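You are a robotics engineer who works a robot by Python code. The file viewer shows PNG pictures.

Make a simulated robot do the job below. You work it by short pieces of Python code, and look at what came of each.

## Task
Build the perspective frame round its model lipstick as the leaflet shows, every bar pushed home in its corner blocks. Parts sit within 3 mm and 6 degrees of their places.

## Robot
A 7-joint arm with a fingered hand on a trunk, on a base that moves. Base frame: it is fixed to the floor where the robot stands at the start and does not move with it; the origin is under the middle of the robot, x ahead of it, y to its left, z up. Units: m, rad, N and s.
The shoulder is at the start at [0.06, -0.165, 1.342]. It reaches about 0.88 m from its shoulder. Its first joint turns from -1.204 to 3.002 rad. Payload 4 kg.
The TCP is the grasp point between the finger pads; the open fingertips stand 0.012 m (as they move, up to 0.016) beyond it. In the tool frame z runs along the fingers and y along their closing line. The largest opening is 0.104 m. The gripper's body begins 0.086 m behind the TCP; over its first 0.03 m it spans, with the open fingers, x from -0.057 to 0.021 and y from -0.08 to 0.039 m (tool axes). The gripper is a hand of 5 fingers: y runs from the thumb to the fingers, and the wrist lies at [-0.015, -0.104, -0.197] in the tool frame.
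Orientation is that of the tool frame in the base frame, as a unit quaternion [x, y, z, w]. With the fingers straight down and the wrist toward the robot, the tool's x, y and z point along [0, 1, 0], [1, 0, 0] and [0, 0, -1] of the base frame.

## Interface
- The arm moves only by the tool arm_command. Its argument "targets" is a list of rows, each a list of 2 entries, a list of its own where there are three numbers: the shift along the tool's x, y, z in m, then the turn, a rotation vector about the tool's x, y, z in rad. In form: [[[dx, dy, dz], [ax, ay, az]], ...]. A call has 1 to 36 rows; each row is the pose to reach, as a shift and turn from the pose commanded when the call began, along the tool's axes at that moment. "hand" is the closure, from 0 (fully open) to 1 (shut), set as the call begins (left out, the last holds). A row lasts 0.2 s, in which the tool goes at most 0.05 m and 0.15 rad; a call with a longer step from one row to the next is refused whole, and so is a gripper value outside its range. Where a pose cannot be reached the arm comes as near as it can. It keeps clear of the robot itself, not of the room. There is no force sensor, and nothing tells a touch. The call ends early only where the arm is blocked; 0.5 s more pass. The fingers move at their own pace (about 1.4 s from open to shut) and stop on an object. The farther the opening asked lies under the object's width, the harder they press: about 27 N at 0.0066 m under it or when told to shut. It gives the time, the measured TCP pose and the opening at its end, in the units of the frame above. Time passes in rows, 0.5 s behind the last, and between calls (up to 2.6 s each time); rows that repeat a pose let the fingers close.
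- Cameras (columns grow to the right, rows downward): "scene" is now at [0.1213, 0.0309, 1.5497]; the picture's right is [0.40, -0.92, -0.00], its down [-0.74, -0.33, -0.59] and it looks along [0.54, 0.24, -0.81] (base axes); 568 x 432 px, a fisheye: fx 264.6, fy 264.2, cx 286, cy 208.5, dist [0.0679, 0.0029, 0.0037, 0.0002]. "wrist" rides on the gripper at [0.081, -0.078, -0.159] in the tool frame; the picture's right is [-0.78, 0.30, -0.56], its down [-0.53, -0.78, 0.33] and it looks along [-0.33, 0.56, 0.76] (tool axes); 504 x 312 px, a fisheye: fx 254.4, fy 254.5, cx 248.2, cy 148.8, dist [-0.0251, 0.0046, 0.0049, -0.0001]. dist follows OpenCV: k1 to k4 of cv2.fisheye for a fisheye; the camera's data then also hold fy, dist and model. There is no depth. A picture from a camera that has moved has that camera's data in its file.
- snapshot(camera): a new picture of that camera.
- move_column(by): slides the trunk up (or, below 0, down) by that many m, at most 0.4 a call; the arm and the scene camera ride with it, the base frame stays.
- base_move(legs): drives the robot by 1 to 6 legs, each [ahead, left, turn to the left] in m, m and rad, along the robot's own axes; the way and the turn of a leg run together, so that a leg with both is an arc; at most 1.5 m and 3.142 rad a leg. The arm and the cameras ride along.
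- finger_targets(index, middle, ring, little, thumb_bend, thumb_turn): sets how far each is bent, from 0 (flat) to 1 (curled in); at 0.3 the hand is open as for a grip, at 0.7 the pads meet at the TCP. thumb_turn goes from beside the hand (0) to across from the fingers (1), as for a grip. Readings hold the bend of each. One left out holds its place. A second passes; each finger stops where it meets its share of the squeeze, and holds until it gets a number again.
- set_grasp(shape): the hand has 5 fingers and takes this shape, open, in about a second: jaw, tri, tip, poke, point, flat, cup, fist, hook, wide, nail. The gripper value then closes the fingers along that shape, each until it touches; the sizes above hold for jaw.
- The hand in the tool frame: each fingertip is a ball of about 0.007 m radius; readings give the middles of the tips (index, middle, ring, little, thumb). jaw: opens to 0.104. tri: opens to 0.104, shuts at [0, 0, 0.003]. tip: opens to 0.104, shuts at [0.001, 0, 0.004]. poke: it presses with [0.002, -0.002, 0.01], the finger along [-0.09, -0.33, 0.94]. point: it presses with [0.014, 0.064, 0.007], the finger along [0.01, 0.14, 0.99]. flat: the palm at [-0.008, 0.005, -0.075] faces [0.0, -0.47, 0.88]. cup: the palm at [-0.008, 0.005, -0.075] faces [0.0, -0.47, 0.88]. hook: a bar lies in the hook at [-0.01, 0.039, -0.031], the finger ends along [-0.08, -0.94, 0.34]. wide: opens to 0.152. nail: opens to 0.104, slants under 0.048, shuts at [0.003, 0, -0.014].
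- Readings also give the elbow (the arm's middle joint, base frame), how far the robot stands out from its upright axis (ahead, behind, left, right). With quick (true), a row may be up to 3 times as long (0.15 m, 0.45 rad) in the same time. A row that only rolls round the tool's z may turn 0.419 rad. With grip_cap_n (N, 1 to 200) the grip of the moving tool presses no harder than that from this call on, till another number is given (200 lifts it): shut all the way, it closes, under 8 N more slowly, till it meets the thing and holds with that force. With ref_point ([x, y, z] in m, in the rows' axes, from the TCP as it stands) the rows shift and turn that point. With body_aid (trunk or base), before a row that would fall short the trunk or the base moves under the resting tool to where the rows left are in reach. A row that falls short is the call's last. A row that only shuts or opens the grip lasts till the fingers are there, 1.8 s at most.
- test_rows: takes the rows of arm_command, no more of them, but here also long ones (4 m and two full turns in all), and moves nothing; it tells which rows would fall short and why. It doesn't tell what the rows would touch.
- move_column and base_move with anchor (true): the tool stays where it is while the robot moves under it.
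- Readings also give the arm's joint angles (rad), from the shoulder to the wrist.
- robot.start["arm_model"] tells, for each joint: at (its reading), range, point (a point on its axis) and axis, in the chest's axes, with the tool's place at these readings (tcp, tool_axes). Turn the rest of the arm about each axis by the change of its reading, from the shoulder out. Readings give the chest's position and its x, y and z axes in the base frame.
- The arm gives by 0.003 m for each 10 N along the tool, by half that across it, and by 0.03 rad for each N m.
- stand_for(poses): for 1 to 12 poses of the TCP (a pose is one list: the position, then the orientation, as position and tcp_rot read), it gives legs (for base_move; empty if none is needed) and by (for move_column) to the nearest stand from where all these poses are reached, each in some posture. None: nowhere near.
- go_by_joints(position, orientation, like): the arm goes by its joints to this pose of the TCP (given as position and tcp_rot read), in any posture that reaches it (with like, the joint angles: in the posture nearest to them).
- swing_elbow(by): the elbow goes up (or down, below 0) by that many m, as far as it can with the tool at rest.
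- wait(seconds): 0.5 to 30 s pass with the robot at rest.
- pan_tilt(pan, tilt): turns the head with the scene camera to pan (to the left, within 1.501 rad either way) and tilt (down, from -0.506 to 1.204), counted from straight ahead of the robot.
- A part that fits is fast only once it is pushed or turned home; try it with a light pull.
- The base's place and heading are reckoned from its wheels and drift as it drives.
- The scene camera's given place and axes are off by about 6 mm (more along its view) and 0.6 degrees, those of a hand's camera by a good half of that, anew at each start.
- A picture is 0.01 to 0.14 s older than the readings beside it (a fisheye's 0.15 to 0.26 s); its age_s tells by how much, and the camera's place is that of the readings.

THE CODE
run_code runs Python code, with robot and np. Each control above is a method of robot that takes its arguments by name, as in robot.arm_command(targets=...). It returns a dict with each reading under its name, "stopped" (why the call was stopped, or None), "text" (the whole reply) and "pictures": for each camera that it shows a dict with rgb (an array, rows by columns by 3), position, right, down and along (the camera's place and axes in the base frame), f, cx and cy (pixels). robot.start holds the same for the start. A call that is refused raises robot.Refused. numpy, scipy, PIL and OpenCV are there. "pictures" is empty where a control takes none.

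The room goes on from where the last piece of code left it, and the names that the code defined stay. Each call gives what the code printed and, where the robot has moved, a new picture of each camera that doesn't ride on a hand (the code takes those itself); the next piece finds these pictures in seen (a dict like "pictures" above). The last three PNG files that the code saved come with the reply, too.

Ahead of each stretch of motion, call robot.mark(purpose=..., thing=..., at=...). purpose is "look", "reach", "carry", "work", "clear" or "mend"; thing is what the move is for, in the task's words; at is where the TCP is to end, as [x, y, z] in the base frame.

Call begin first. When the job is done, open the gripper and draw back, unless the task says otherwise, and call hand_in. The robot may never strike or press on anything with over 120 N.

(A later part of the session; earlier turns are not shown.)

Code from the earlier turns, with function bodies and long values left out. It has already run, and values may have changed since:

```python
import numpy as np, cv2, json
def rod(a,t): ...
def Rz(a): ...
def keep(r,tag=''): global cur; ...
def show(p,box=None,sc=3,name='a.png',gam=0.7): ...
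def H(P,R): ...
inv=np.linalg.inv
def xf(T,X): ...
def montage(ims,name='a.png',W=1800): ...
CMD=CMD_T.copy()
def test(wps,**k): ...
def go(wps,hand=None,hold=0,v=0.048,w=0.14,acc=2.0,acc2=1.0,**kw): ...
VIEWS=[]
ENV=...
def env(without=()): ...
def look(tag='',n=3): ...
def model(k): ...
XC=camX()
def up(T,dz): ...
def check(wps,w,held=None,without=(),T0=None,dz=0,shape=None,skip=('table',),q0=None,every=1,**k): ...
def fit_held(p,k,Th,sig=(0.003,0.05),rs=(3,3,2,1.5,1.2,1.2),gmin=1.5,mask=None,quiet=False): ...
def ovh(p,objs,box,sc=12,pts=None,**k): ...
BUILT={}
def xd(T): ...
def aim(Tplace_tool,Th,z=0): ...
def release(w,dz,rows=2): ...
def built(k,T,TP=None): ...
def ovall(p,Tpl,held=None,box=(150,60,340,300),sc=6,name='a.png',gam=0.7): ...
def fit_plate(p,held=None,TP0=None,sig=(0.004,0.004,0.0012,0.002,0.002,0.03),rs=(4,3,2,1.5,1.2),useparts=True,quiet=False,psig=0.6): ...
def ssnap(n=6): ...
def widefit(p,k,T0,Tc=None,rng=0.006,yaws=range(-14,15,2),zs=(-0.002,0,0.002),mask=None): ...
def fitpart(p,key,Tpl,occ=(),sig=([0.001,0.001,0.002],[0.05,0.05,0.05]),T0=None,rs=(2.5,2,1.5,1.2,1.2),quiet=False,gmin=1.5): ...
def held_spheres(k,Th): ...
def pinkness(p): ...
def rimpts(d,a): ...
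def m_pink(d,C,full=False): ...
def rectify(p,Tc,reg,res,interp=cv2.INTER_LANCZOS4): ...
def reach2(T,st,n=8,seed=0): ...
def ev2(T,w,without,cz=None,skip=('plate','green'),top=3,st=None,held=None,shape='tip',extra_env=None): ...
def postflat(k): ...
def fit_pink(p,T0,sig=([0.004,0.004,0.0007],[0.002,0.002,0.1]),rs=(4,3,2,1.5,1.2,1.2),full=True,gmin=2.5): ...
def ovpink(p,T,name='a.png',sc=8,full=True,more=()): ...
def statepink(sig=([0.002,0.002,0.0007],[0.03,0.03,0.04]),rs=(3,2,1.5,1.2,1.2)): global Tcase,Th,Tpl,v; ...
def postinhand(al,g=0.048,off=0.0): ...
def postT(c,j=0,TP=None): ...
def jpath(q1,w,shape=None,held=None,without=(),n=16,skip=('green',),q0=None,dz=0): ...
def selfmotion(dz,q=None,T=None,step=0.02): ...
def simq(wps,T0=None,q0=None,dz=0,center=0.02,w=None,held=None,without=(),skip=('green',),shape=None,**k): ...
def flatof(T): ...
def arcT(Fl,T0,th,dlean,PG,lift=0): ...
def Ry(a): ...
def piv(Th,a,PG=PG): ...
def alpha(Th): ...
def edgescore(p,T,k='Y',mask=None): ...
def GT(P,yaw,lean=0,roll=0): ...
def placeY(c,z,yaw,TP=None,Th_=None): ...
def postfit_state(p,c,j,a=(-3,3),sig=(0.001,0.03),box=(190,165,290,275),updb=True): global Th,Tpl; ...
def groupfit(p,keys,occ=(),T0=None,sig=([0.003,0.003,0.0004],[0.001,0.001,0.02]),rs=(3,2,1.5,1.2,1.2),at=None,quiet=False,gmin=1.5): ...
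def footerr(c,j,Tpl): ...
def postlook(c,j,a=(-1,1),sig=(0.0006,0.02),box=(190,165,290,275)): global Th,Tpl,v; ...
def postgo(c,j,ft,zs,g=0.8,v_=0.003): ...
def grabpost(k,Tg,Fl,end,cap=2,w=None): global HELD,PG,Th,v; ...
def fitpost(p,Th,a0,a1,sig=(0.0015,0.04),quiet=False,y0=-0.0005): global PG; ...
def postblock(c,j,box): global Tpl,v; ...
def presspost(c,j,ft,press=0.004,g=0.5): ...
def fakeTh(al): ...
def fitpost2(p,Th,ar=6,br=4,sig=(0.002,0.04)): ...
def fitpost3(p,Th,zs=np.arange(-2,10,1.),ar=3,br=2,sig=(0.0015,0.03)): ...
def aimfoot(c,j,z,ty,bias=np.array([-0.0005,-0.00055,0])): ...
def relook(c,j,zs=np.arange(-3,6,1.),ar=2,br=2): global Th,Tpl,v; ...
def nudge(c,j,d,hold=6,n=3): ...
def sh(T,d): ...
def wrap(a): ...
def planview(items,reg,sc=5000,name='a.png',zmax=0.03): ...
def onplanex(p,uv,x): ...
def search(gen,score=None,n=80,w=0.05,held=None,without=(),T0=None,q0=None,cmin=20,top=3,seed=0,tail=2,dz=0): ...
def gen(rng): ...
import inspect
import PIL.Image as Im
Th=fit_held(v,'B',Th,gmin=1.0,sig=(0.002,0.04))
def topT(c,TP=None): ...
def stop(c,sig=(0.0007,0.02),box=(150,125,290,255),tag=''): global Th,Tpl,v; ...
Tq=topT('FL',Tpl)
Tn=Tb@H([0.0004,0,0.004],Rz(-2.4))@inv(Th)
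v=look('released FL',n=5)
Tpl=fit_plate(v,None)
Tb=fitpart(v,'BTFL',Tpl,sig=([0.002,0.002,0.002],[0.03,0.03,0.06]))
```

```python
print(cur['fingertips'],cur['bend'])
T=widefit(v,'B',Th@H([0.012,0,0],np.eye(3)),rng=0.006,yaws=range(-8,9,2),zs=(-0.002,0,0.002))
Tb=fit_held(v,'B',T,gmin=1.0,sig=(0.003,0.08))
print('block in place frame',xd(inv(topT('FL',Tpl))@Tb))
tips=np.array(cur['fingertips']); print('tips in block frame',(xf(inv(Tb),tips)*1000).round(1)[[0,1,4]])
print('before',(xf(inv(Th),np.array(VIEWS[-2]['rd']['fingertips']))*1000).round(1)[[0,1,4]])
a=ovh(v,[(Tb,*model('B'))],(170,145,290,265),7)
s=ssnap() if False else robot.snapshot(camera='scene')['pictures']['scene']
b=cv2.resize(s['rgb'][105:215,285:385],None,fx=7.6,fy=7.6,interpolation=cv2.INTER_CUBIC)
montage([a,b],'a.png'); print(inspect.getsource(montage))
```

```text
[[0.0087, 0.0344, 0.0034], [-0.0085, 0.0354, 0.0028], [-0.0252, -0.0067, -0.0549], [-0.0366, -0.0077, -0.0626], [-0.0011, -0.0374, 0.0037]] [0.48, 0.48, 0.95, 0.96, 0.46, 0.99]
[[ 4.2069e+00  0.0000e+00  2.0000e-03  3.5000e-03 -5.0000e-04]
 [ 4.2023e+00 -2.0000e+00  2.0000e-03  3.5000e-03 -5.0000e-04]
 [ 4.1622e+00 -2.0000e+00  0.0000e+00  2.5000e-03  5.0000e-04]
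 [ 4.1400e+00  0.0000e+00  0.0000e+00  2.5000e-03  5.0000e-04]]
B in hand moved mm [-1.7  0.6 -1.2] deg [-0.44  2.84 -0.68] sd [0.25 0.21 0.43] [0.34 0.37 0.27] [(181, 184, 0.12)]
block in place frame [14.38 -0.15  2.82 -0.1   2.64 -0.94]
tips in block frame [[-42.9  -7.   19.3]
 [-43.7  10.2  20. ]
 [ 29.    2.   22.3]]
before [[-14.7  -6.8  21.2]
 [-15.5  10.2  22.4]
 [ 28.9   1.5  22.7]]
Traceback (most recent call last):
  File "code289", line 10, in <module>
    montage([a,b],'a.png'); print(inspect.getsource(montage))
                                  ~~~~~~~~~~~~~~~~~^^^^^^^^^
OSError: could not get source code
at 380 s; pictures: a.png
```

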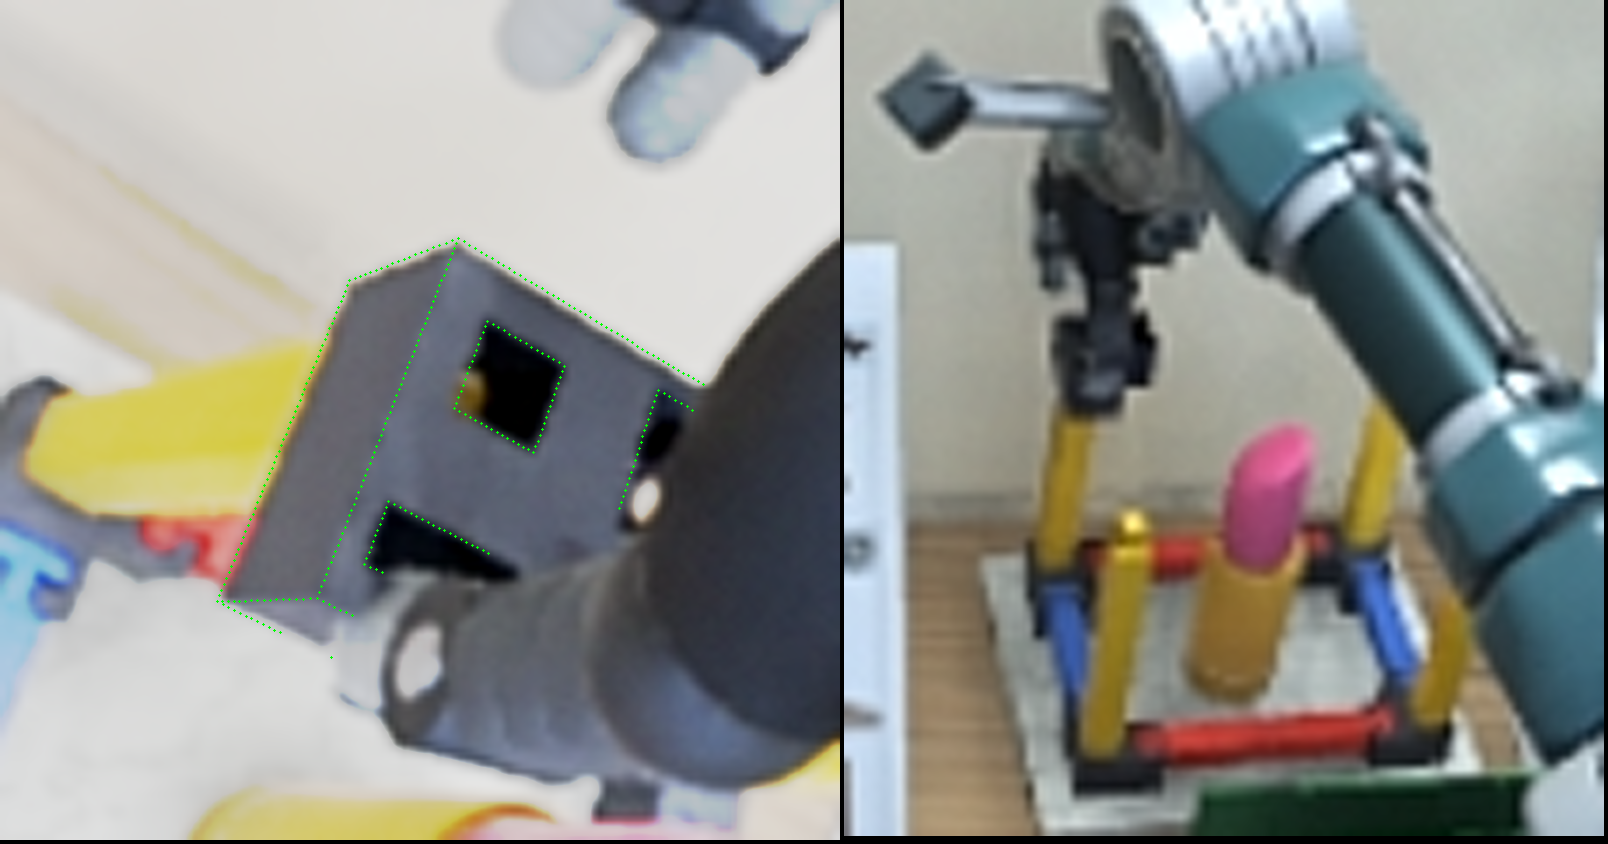

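```python
TH_B=np.array([0.029,0.0018,0.0225])
def rollabout(T,p,deg): return T@H(p,np.eye(3))@H([0,0,0],rod([1,0,0],np.radians(deg)))@H(-np.array(p),np.eye(3))
pt=np.array([0,-0.020,0.0025])
T=rollabout(CMD,pt,-23); T[:3,3]+=CMD[:3,:3]@np.array([0,-0.003,0])
print('wrist',xf(T,np.array([[-0.015,-0.104,-0.197]])),'cam',(T@XC)[:3,3])
test([T]); check([T],0.03,without=('BTFL','YFL','YFLb'),skip=('table',))
print(list(env(()).keys()))
# thumb bend -> y from the log
L=[(p['rd']['bend'][4],p['rd']['fingertips'][4][1],p['rd']['fingertips'][4][2],p['rd']['bend'][0],p['rd']['fingertips'][0][1]) for p in VIEWS if p['rd'].get('shape')=='tri']
L=np.array(L); print(np.polyfit(L[:,0],L[:,1],1),np.polyfit(L[:,3],L[:,4],1)); print(L[np.argsort(L[:,0])][::6])
```

```text
wrist [[0.8280813  0.06724225 1.10621673]] cam [0.85436699 0.16570556 1.07906714]
6 rows: ok
0:32 back/finger | 1:35 back/finger | 2:41 back/finger | 3:47 back/finger | 4:51 back/finger | 5:52 back/finger | joint margin 0.89 [-0.    0.8   0.33  1.48  0.28 -0.77  0.56]
['table', 'CO', 'PF', 'COprop', 'PFprop', 'green', 'rack', 'back', 'left', 'mirror', 'mirror0', 'lensA', 'lensB', 'orange', 'redcup', 'wp1', 'wp2', 'wp3', 'wp4', 'brown', 'plate', 'pan0', 'pan1', 'pan2', 'pan3', 'case', 'pink', 'B6a', 'B6b', 'U4a', 'B1a', 'B1b', 'B2a', 'B2b', 'U1a', 'R3a', 'R4a', 'BFLa', 'BFLb', 'BFRa', 'BFRb', 'BNLa', 'BNLb', 'BNRa', 'BNRb', 'RBfara', 'RBneara', 'UBlefta', 'UBrighta', 'YFLa', 'YFLb', 'YFRa', 'YFRb', 'YNRa', 'YNRb', 'YNLa', 'YNLb', 'BTFLa', 'BTFLb']
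[ 0.13649657 -0.10218215] [-0.13023202  0.09820644]
[[ 0.3    -0.0592  0.0027  0.31    0.0578]
 [ 0.5    -0.0342  0.0035  0.5     0.0336]
 [ 0.53   -0.0311  0.0031  0.52    0.03  ]
 [ 0.54   -0.0299  0.0027  0.56    0.0256]
 [ 0.55   -0.0262  0.0031  0.57    0.0244]
 [ 0.56   -0.026   0.0032  0.57    0.0244]
 [ 0.58   -0.0221  0.0035  0.58    0.0222]
 [ 0.58   -0.0224  0.0027  0.59    0.021 ]
 [ 0.59   -0.0225  0.0037  0.6     0.021 ]
 [ 0.62   -0.0173  0.0015  0.6     0.0196]
 [ 0.62   -0.018   0.0018  0.61    0.0196]
 [ 0.65   -0.0105  0.0014  0.65    0.0151]
 [ 0.65   -0.0169  0.0025  0.68    0.0083]
 [ 0.65   -0.0109  0.0017  0.66    0.0128]
 [ 0.65   -0.0145  0.0039  0.66    0.0129]
 [ 0.66   -0.0146  0.0029  0.69    0.0076]]
at 380 s; pictures: scene
```

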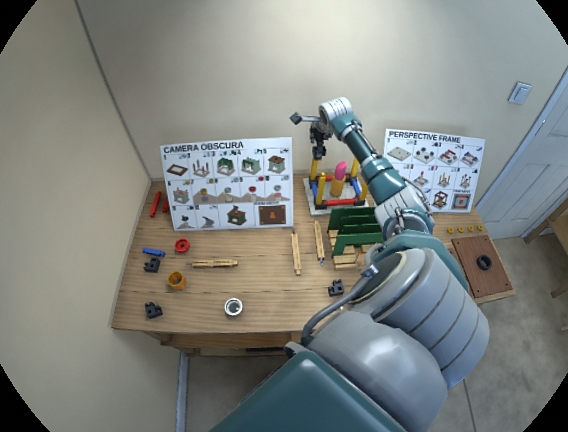

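```python
robot.mark(purpose='mend',thing='free the thumb from the corner block and stand the post upright',at=CMD[:3,3].tolist())
r=keep(robot.finger_targets(thumb_bend=0.595)); print(r['bend'],r['fingertips'])
def loose(c,T0,box=(150,125,290,265),tag='loose',rng=0.005,post=True):
    global v,Tb,Tpl
    v=look(tag,n=5); T=widefit(v,'B',T0,rng=rng,yaws=range(-6,7,2),zs=(-0.002,0,0.002))
    Tb=fit_held(v,'B',T,gmin=1.0,sig=(0.002,0.08))
    B0={k:BUILT.pop(k) for k in ('BT'+c,) if k in BUILT}
    try: Tpl=fit_plate(v,('B',Tb))
    finally: BUILT.update(B0)
    print('>> block in place frame',xd(inv(topT(c,Tpl))@Tb))
    print('tips in block frame',(xf(inv(Tb),np.array(cur['fingertips']))*1000).round(1)[[0,1,4]].tolist())
    montage([ovh(v,[(Tb,*model('B'))],box,6),show(v,box,6,None,0.7)],'a.png')
tt=np.array(cur['fingertips'][4]); T0=Th.copy(); T0[:3,3]+=tt-xf(Th,TH_B[None])[0]
loose('FL',T0)
```

```text
[0.48, 0.48, 0.95, 0.96, 0.55, 1.0] [[0.0087, 0.0344, 0.0034], [-0.0085, 0.0354, 0.0028], [-0.0252, -0.0067, -0.0549], [-0.0366, -0.0077, -0.0626], [0.0021, -0.0226, 0.0019]]
[[ 3.9359e+00  0.0000e+00  2.0000e-03  1.5000e-03 -0.0000e+00]
 [ 3.9330e+00 -2.0000e+00  2.0000e-03  1.0000e-03  5.0000e-04]
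 [ 3.9213e+00  0.0000e+00  0.0000e+00 -0.0000e+00  1.0000e-03]
 [ 3.8697e+00 -2.0000e+00  0.0000e+00 -0.0000e+00  1.5000e-03]]
B in hand moved mm [-0.4  0.3 -0.2] deg [-0.39  0.39 -1.13] sd [0.36 0.24 0.49] [0.33 0.42 0.26] [(204, 219, 0.17)]
plate moved mm [ 0.6  0.  -0.2] deg [-0.01  0.04  0.1 ] sd [0.07 0.12 0.28] tex 160 0.11 [(117, 133, 0.2), (91, 114, 0.32), (45, 67, 0.35), (116, 117, 0.3), (20, 20, 0.34), (77, 78, 0.49), (49, 53, 0.48), (129, 129, 0.19), (40, 95, 0.52), (82, 88, 0.28), (106, 108, 0.17), None, (67, 72, 0.13)]
>> block in place frame [ 1.83 -2.31  4.71 -0.13  0.18 -1.41]
tips in block frame [[-29.3, -4.5, 19.2], [-30.2, 12.7, 19.9], [27.7, 1.9, 20.9]]
at 381 s; pictures: scene, a.png
```

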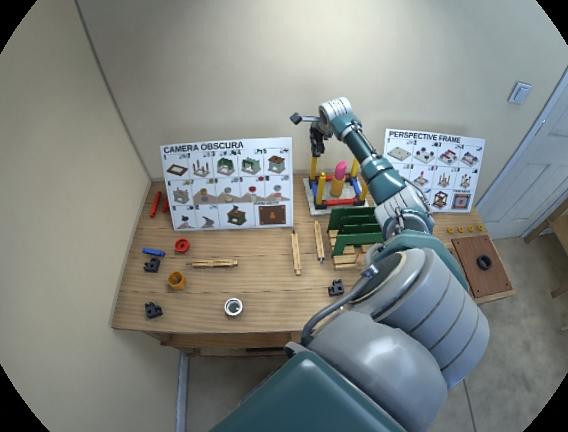

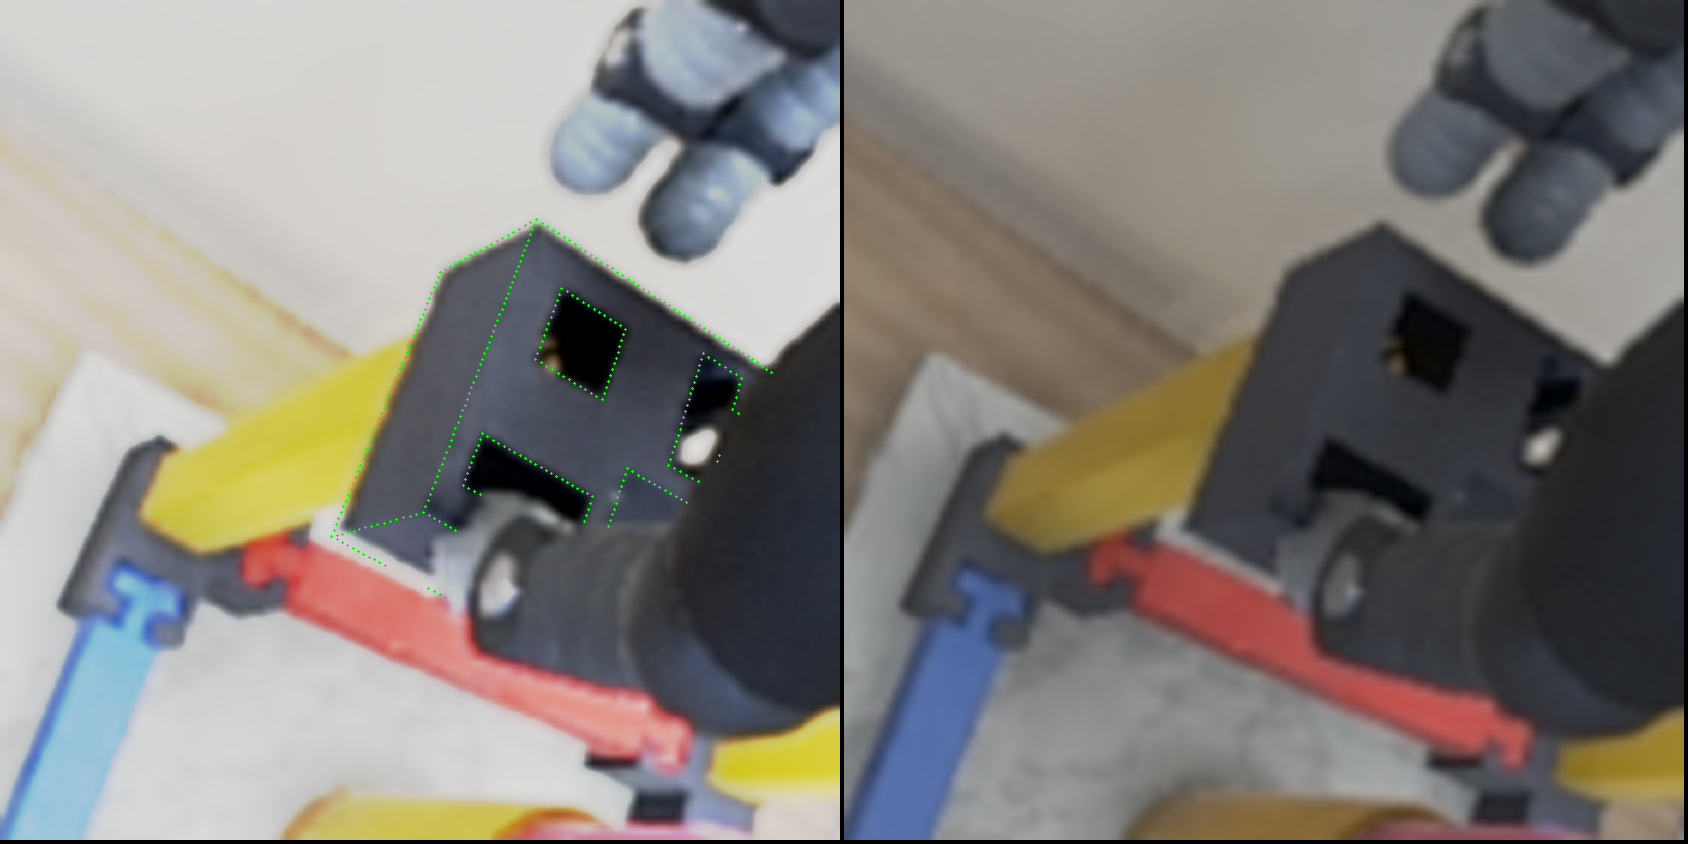

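```python
print(v['rd']['bend'],v['rd']['fingertips'])
Tb2=fit_held(v,'B',T0,gmin=1.0,sig=([0.002,0.002,0.0005],0.03)); print(xd(inv(topT('FL',Tpl))@Tb2),(xf(inv(Tb2),np.array(cur['fingertips']))*1000).round(1)[[0,1,4]].tolist())
for dy,w in((0,0.056),(0.012,0.056),(0.022,0.056),(0.022,0.02),(0.03,0.01)):
    T=CMD@H([0,dy,0],np.eye(3)); print(dy,w,ev2(T,w,('BTFL','YFL'),shape='tri'))
print(ENV['back'])
```

```text
[0.48, 0.48, 0.95, 0.96, 0.55, 1.0] [[0.0087, 0.0344, 0.0034], [-0.0085, 0.0354, 0.0028], [-0.0252, -0.0067, -0.0549], [-0.0366, -0.0077, -0.0626], [0.0021, -0.0226, 0.0019]]
B in hand moved mm [-0.9  1.2 -0.2] deg [-0.81  2.32 -0.83] sd [0.24 0.18 0.32] [0.31 0.36 0.25] [(203, 213, 0.15)]
[-0.13 -1.38  2.7  -0.55  2.1  -1.1 ] [[-28.0, -5.4, 20.3], [-28.9, 11.8, 21.1], [28.9, 0.7, 23.9]]
0 0.056 ('yaw 6 err 0/0 marg 0.72', [0.6, 0.4, 0.8, 1.2, -0.1, -1.3, -0.3], [(27, 'back', 'finger'), (60, 'YNLb', 'tip'), (60, 'pink', 'tip')])
0.012 0.056 ('yaw 6 err 0/0 marg 0.99', [0.4, 1.0, -0.1, 1.1, 0.7, -1.0, 0.4], [(15, 'back', 'finger'), (64, 'pink', 'tip'), (70, 'YNLb', 'tip')])
0.022 0.056 ('yaw 6 err 0/0 marg 0.68', [1.4, 0.3, 1.8, 1.1, 2.2, 0.9, 2.2], [(5, 'back', 'finger'), (68, 'pink', 'tip'), (74, 'CO', 'thumb')])
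0.022 0.02 ('yaw 6 err 0/0 marg 0.68', [1.4, 0.3, 1.8, 1.1, 2.2, 0.9, 2.2], [(13, 'back', 'finger'), (74, 'CO', 'thumb'), (76, 'pink', 'tip')])
0.03 0.01 ('yaw 6 err 0/0 marg 0.97', [0.5, 1.0, -0.2, 1.0, 0.8, -1.0, 0.4], [(7, 'back', 'finger'), (75, 'CO', 'thumb'), (83, 'pink', 'tip')])
(array([[ 0.99663739, -0.08193851,  0.        ,  1.155     ],
       [ 0.08193851,  0.99663739,  0.        ,  0.        ],
       [ 0.        ,  0.        ,  1.        ,  1.2       ],
       [ 0.        ,  0.        ,  0.        ,  1.        ]]), array([0.05, 2.  , 1.2 ]))
at 381 s; pictures: none, as the robot has not moved
```

```python
def carried():
    T0=Tb.copy(); T0[:3,3]+=np.array(cur['fingertips'][4])-xf(Tb,TH_B[None])[0]; return T0
Tb=Tb2
go([CMD@H([0,0.010,0],np.eye(3))],v=0.005,acc=0.5,acc2=0.5)
r=keep(robot.finger_targets(thumb_bend=0.43,index=0.62,middle=0.62,ring=0.87)); print(r['bend'],r['fingertips'])
loose('FL',carried(),box=(150,135,300,285))
```

```text
t 381.7 P [1.0114, 0.1041, 0.9591] yaw 6.1 z [-0.001 -0.004 -1.   ] w 0.0442 q [0.403, 0.901, 0.096, 1.143, 0.574, -1.131, 0.304] elb [0.6062, -0.0251, 1.1177] chest z 1.3013  
   meas-cmd mm [-2.8  1.3  0.5] deg [-0.35  0.28 -0.15]
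[0.62, 0.62, 0.89, 0.96, 0.38, 1.0] [[0.0063, 0.0178, 0.0031], [-0.0117, 0.0172, 0.0045], [-0.0239, -0.0152, -0.043], [-0.0355, -0.0082, -0.0626], [-0.0025, -0.049, 0.0019]]
[[ 4.4315e+00  0.0000e+00  0.0000e+00 -1.0000e-03  5.0000e-04]
 [ 4.4287e+00  0.0000e+00  2.0000e-03 -5.0000e-04 -0.0000e+00]
 [ 4.3881e+00  0.0000e+00 -2.0000e-03 -2.0000e-03  1.5000e-03]
 [ 4.3866e+00  2.0000e+00  2.0000e-03 -5.0000e-04 -5.0000e-04]]
B in hand moved mm [-0.4  0.3 -0.2] deg [0.42 0.27 0.27] sd [0.21 0.22 0.5 ] [0.34 0.4  0.31] [(155, 161, 0.11)]
plate moved mm [-0.2  1.3  0.4] deg [0.09 0.06 0.17] sd [0.08 0.12 0.31] tex 138 0.11 [(103, 121, 0.17), (80, 114, 0.27), (28, 48, 0.48), (111, 115, 0.29), None, (12, 23, 0.84), (23, 23, 0.41), (131, 131, 0.2), (34, 81, 0.66), (44, 113, 0.65), (121, 127, 0.22), None, (43, 47, 0.18)]
>> block in place frame [14.42  2.35  2.33 -0.08  2.33 -0.87]
tips in block frame [[-36.5, -6.9, 18.9], [-35.6, 11.1, 17.6], [30.3, 1.0, 22.8]]
at 383 s; pictures: scene, a.png
```

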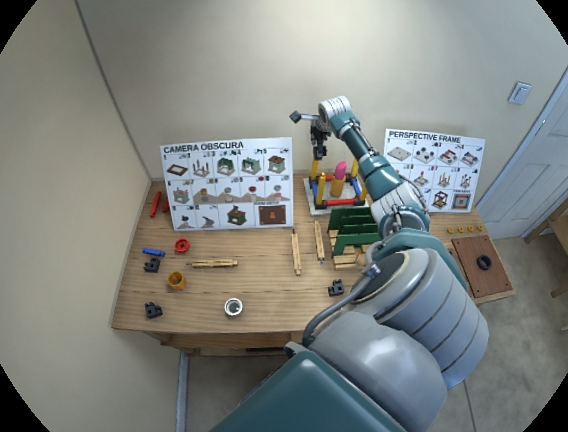

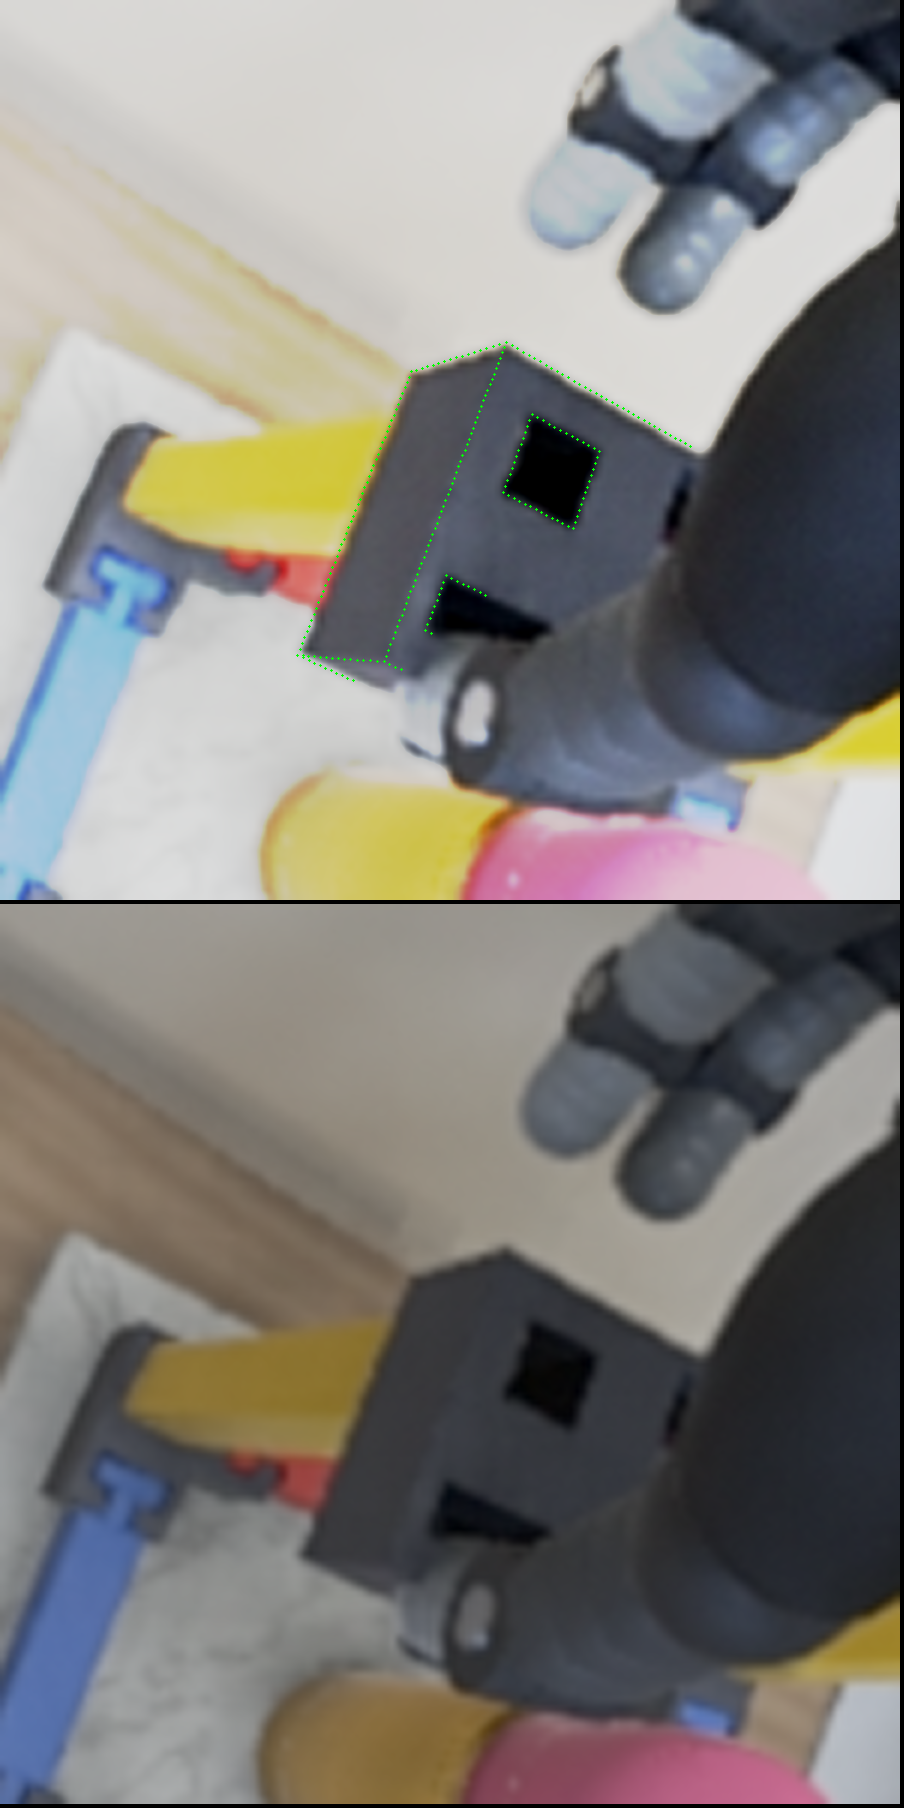

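```python
T=CMD@H([0.001,0.015,0],np.eye(3))
go([T],v=0.006,acc=0.5,acc2=0.5)
r=keep(robot.finger_targets(thumb_bend=0.355,index=0.745,middle=0.745,ring=0.95)); print(r['bend'],r['fingertips'])
loose('FL',carried(),box=(160,160,300,300))
```

```text
t 384.3 P [1.0261, 0.107, 0.9576] yaw 6.2 z [ 0.    -0.003 -1.   ] w 0.0526 q [0.483, 0.888, 0.061, 1.056, 0.564, -1.107, 0.265] elb [0.616, -0.0139, 1.1204] chest z 1.3013  
   meas-cmd mm [-2.9  1.6 -1.1] deg [-0.27  0.2  -0.06]
[0.74, 0.74, 0.95, 0.96, 0.37, 1.0] [[0.0054, -0.003, -0.002], [-0.0105, -0.0009, -0.0025], [-0.0239, -0.0148, -0.0542], [-0.0355, -0.0082, -0.0626], [0.0018, -0.0559, 0.0027]]
[[ 3.2917e+00 -2.0000e+00  2.0000e-03 -1.5000e-03  1.0000e-03]
 [ 3.2864e+00 -2.0000e+00  0.0000e+00 -2.0000e-03  2.0000e-03]
 [ 3.2604e+00 -2.0000e+00 -2.0000e-03 -3.0000e-03  2.5000e-03]
 [ 3.2258e+00  0.0000e+00  0.0000e+00 -2.0000e-03  1.5000e-03]]
B in hand moved mm [ 0.1  0.3 -1.7] deg [-1.52 -1.54 -0.29] sd [0.35 0.25 0.59] [0.41 0.6  0.33] [(155, 171, 0.17)]
plate moved mm [-0.1  0.9 -0.3] deg [0.08 0.   0.19] sd [0.07 0.12 0.28] tex 103 0.1 [(99, 111, 0.17), (87, 115, 0.35), (61, 65, 0.3), (77, 80, 0.22), None, (12, 14, 0.23), None, (130, 131, 0.17), (27, 63, 0.49), (69, 82, 0.72), (159, 166, 0.18), None, (11, 12, 0.11)]
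>> block in place frame [ 5.96 -1.59  2.9  -1.68  0.76 -3.15]
tips in block frame [[-21.9, -3.9, 25.3], [-24.4, 11.9, 26.3], [30.9, 1.2, 21.5]]
at 386 s; pictures: scene, a.png
```

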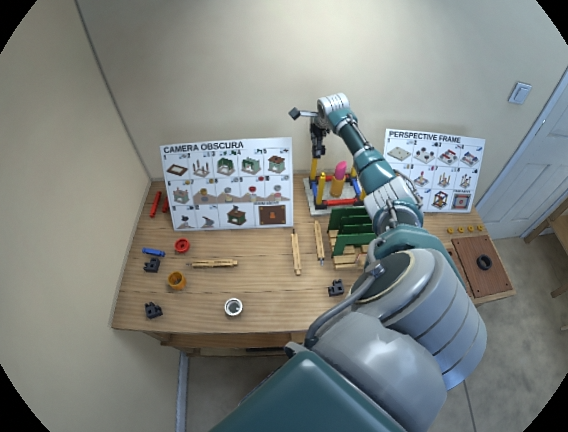

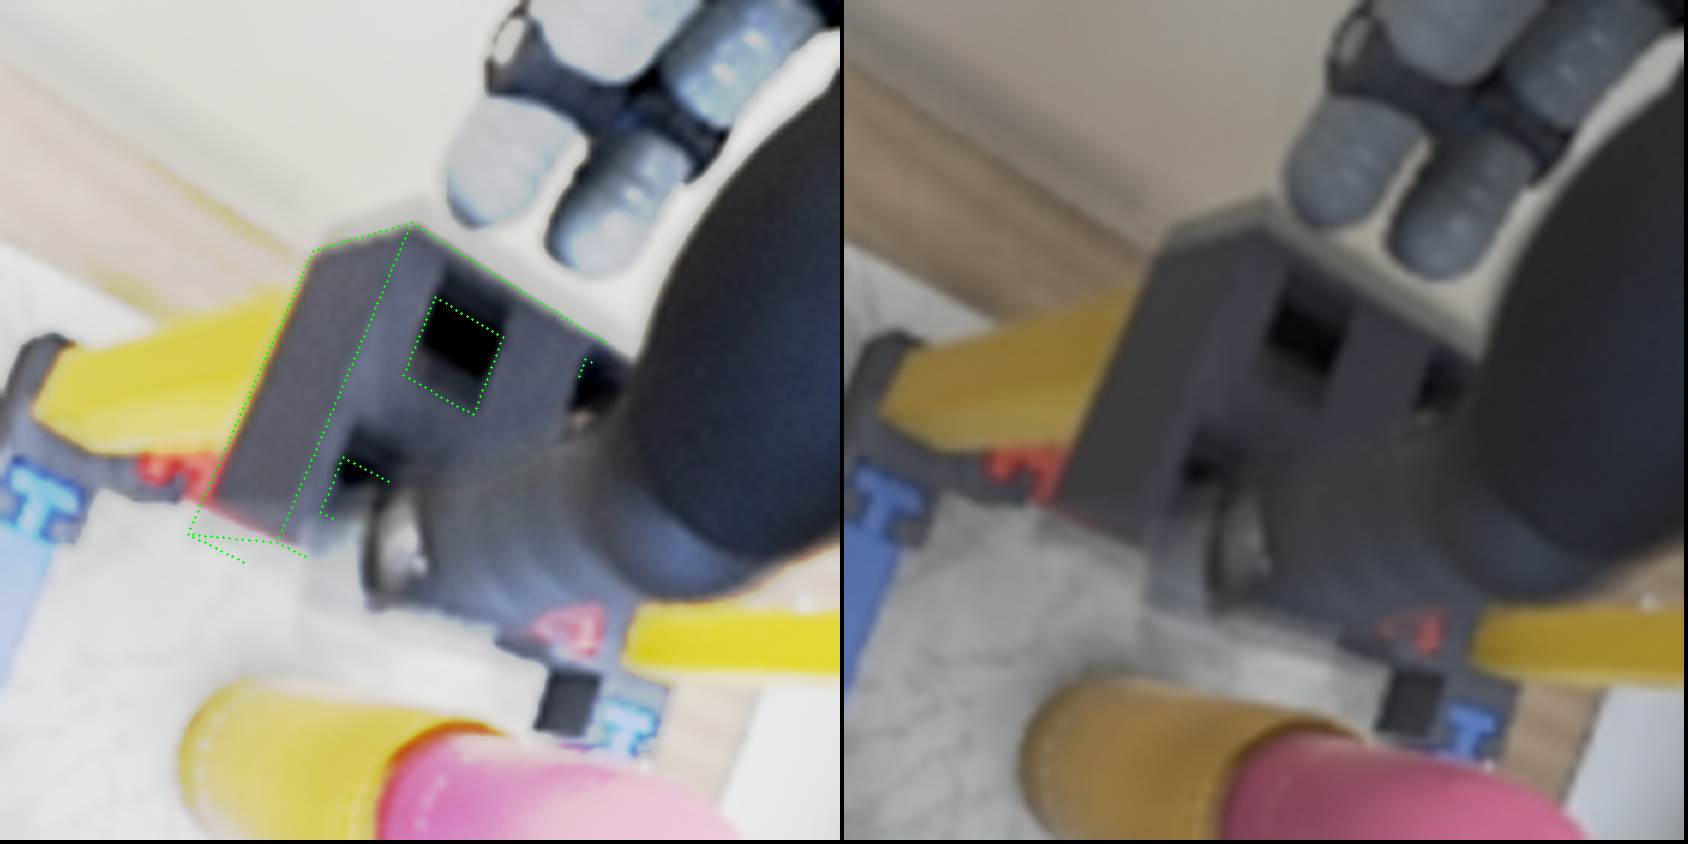

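```python
ims=[]
for i in range(4):
    r=robot.snapshot(camera='wrist'); print(r.get('t'),r.get('bend'),r.get('fingertips'),r['pictures']['wrist']['age_s'])
    ims.append(cv2.resize(r['pictures']['wrist']['rgb'][160:300,160:300],None,fx=4,fy=4,interpolation=cv2.INTER_CUBIC))
montage(ims,'a.png')
```

```text
None None None 0.217
None None None 0.217
None None None 0.217
None None None 0.217
at 387 s; pictures: a.png
```

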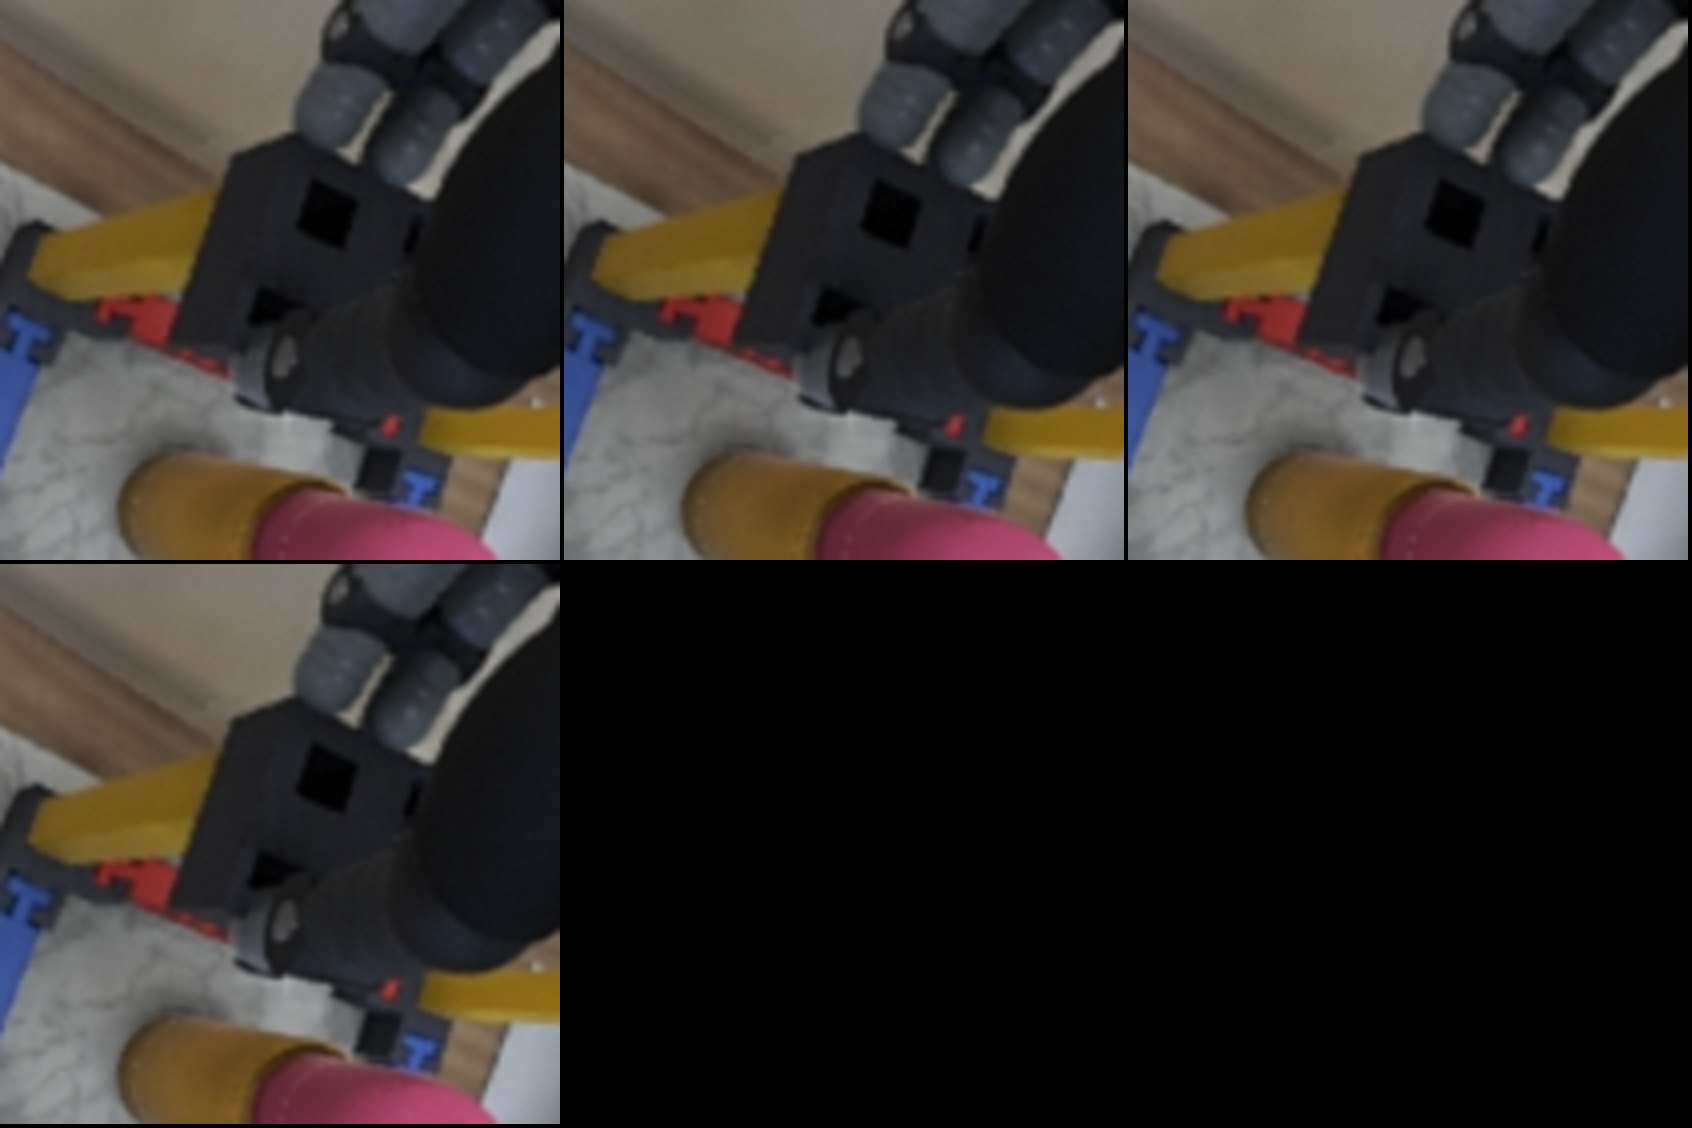

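```python
loose('FL',Tb@H([-0.004,0,0],np.eye(3)),box=(160,160,300,300),rng=0.006)
print(xd(Tb)); print('thumb by block',xf(Tb,TH_B[None]).round(4))
```

```text
[[ 3.6871e+00  4.0000e+00 -2.0000e-03 -3.0000e-03  4.5000e-03]
 [ 3.6864e+00  6.0000e+00 -2.0000e-03 -3.0000e-03  4.5000e-03]
 [ 3.6373e+00  4.0000e+00  0.0000e+00 -2.0000e-03  3.5000e-03]
 [ 3.6010e+00  6.0000e+00  0.0000e+00 -2.0000e-03  3.5000e-03]]
B in hand moved mm [-0.4  1.  -0.1] deg [ 3.06  0.66 -0.1 ] sd [0.26 0.27 0.58] [0.36 0.44 0.32] [(130, 139, 0.16)]
plate moved mm [-1.2  0.4  0.8] deg [0.09 0.   0.25] sd [0.08 0.12 0.3 ] tex 112 0.11 [(99, 111, 0.16), (85, 115, 0.39), (62, 65, 0.31), (77, 78, 0.25), None, (26, 31, 0.8), None, (131, 131, 0.18), (28, 63, 0.34), (72, 93, 0.66), (157, 167, 0.21), None, (10, 11, 0.13)]
>> block in place frame [-1.43  3.86  0.72  1.4   1.51  0.68]
tips in block frame [[-15.4, -6.9, 27.6], [-16.9, 9.0, 27.8], [37.7, -5.6, 24.3]]
[  -2.71  -17.35   25.89  124.41 -129.64    2.99]
thumb by block [[-0.0053 -0.0469  0.0041]]
at 387 s; pictures: a.png
```

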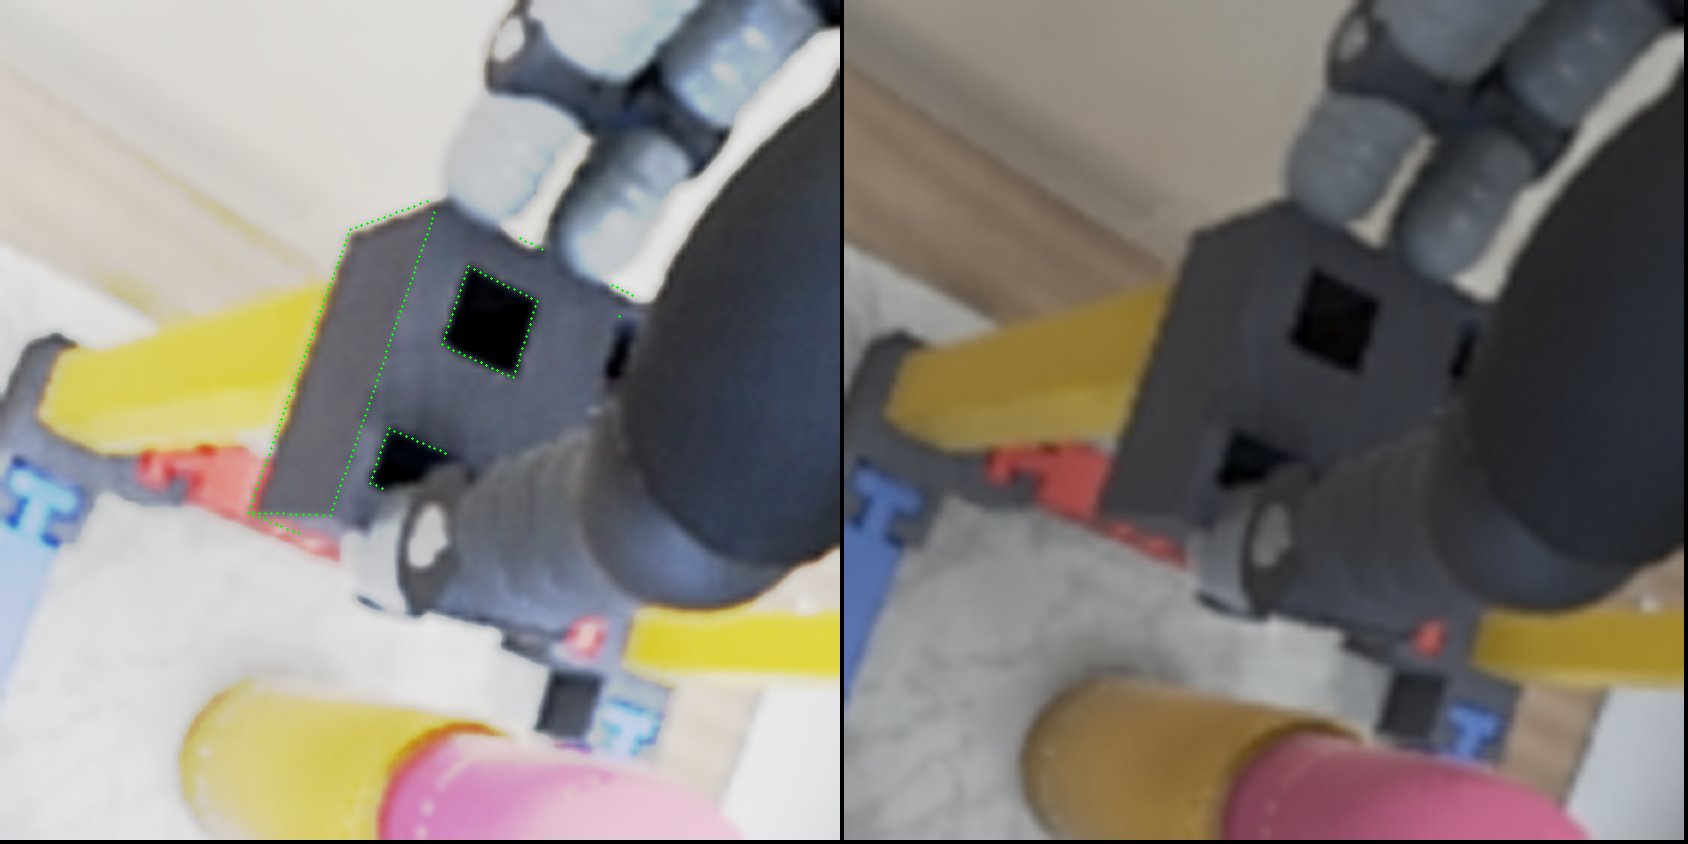

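```python
r=keep(robot.wait(seconds=0.5)); print(r['text'])
r=robot.snapshot(camera='wrist')
Im.fromarray(cv2.resize((255*(r['pictures']['wrist']['rgb'][160:300,160:300]/255.)**0.6).astype(np.uint8),None,fx=6,fy=6,interpolation=cv2.INTER_CUBIC)).save('a.png')
```

```text
t: 387.1
position: [1.0259, 0.1069, 0.958]
tcp_rot: [0.669, 0.744, 0.0, 0.0]
gripper_width: 0.0315
shape: fingers
bend: [0.74, 0.74, 0.95, 0.96, 0.34, 1.0]
fingertips: [[0.0044, -0.0025, -0.0009], [-0.011, -0.0007, -0.0043], [-0.0239, -0.0148, -0.0542], [-0.0355, -0.0082, -0.0626], [-0.0038, -0.0471, 0.0039]]
joint angles: [0.485, 0.89, 0.059, 1.052, 0.565, -1.108, 0.264]
elbow: [0.6183, -0.0117, 1.1207]
trunk travel left (down, up): [-0.795, 0.115]
robot x, y, heading: [0.1833, 0.1652, 0.788]
stands out: [0.595, 0.24, 0.24, 0.698]
chest position: [0.1913, 0.1659, 1.3013]
chest axes: [[0.7096, 0.7046, -0.0018], [-0.7046, 0.7096, 0.0041], [0.0041, -0.0016, 1.0]]
head pan, tilt: [-0.75, 0.899]
at 387 s; pictures: scene, a.png
```

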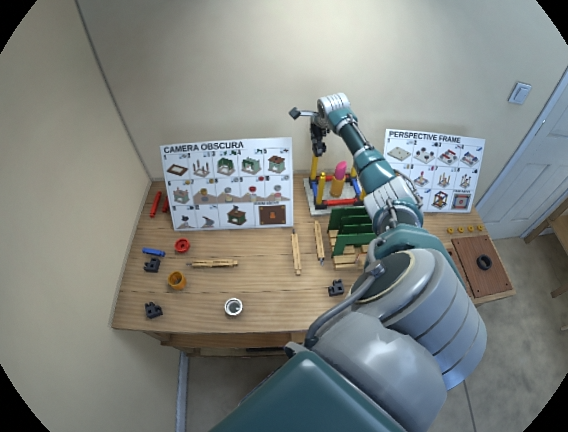

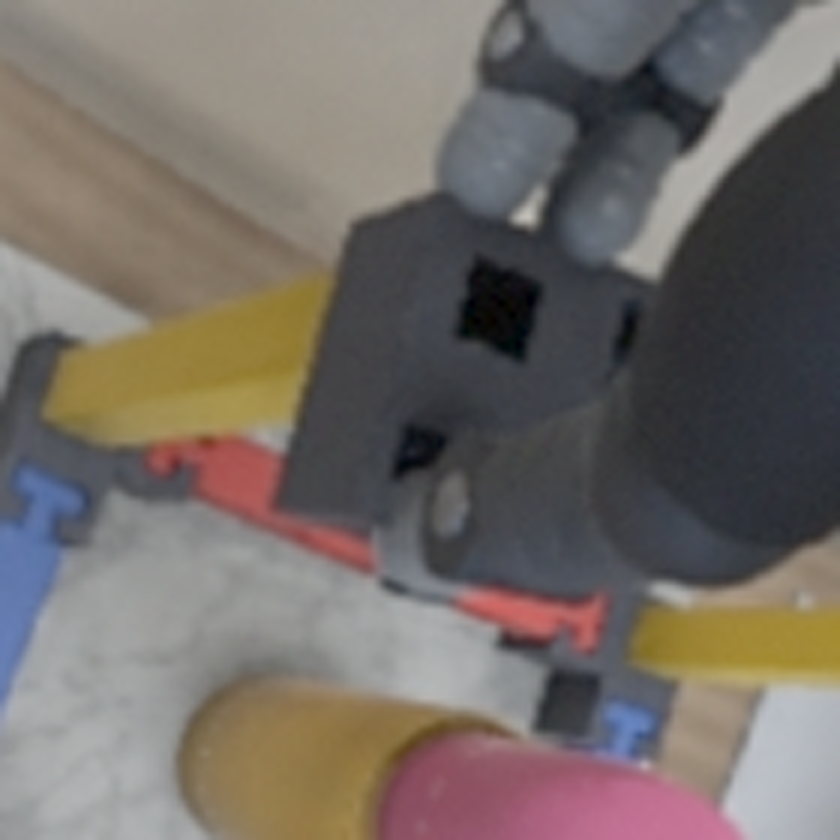

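```python
loose('FL',carried(),box=(160,160,300,300),rng=0.006)
print(xd(Tb)); print('thumb by block',xf(Tb,TH_B[None]).round(4))
Ty=fitpart(v,'YFL',Tpl,[(Tb,model('B')[1])],sig=([0.003,0.003,0.001],[0.05,0.05,0.05]))
Tl=fitpart(v,'BFL',Tpl,[(Tb,model('B')[1])])
```

```text
[[ 3.8146e+00  0.0000e+00  2.0000e-03 -1.0000e-03  1.0000e-03]
 [ 3.8088e+00  2.0000e+00  0.0000e+00 -1.5000e-03  1.5000e-03]
 [ 3.7858e+00  2.0000e+00 -2.0000e-03 -2.0000e-03  2.5000e-03]
 [ 3.7547e+00  0.0000e+00 -2.0000e-03 -2.0000e-03  2.5000e-03]]
B in hand moved mm [-0.7  0.7 -1.9] deg [0.2  0.81 1.01] sd [0.25 0.26 0.65] [0.38 0.5  0.35] [(127, 133, 0.15)]
plate moved mm [-0.5  1.1 -0.4] deg [ 0.15 -0.01  0.18] sd [0.07 0.12 0.27] tex 118 0.11 [(99, 111, 0.18), (96, 114, 0.53), (72, 76, 0.36), (77, 80, 0.24), None, (59, 63, 0.16), None, (129, 130, 0.35), (24, 64, 0.41), (93, 95, 0.44), (173, 175, 0.15), None, (12, 13, 0.15)]
>> block in place frame [-2.49  3.85  1.91  1.62  2.26  1.71]
tips in block frame [[-14.7, -5.8, 26.0], [-15.8, 9.7, 29.0], [30.4, -0.4, 22.9]]
[  -2.88  -15.78   25.5   122.94 -130.41    4.09]
thumb by block [[-0.0059 -0.0455  0.0042]]
YFL vs BUILT [ 1.07  0.37 -0.07 -0.31  0.68  1.68] sd [0.96 0.74 0.99] [0.7  0.92 1.04] [(88, 89, 0.12)]
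BFL vs BUILT [0.24 0.18 0.1  0.85 1.29 2.53] sd [0.28 0.34 1.39] [0.73 0.68 0.37] [(100, 111, 0.28)]
at 387 s; pictures: a.png
```

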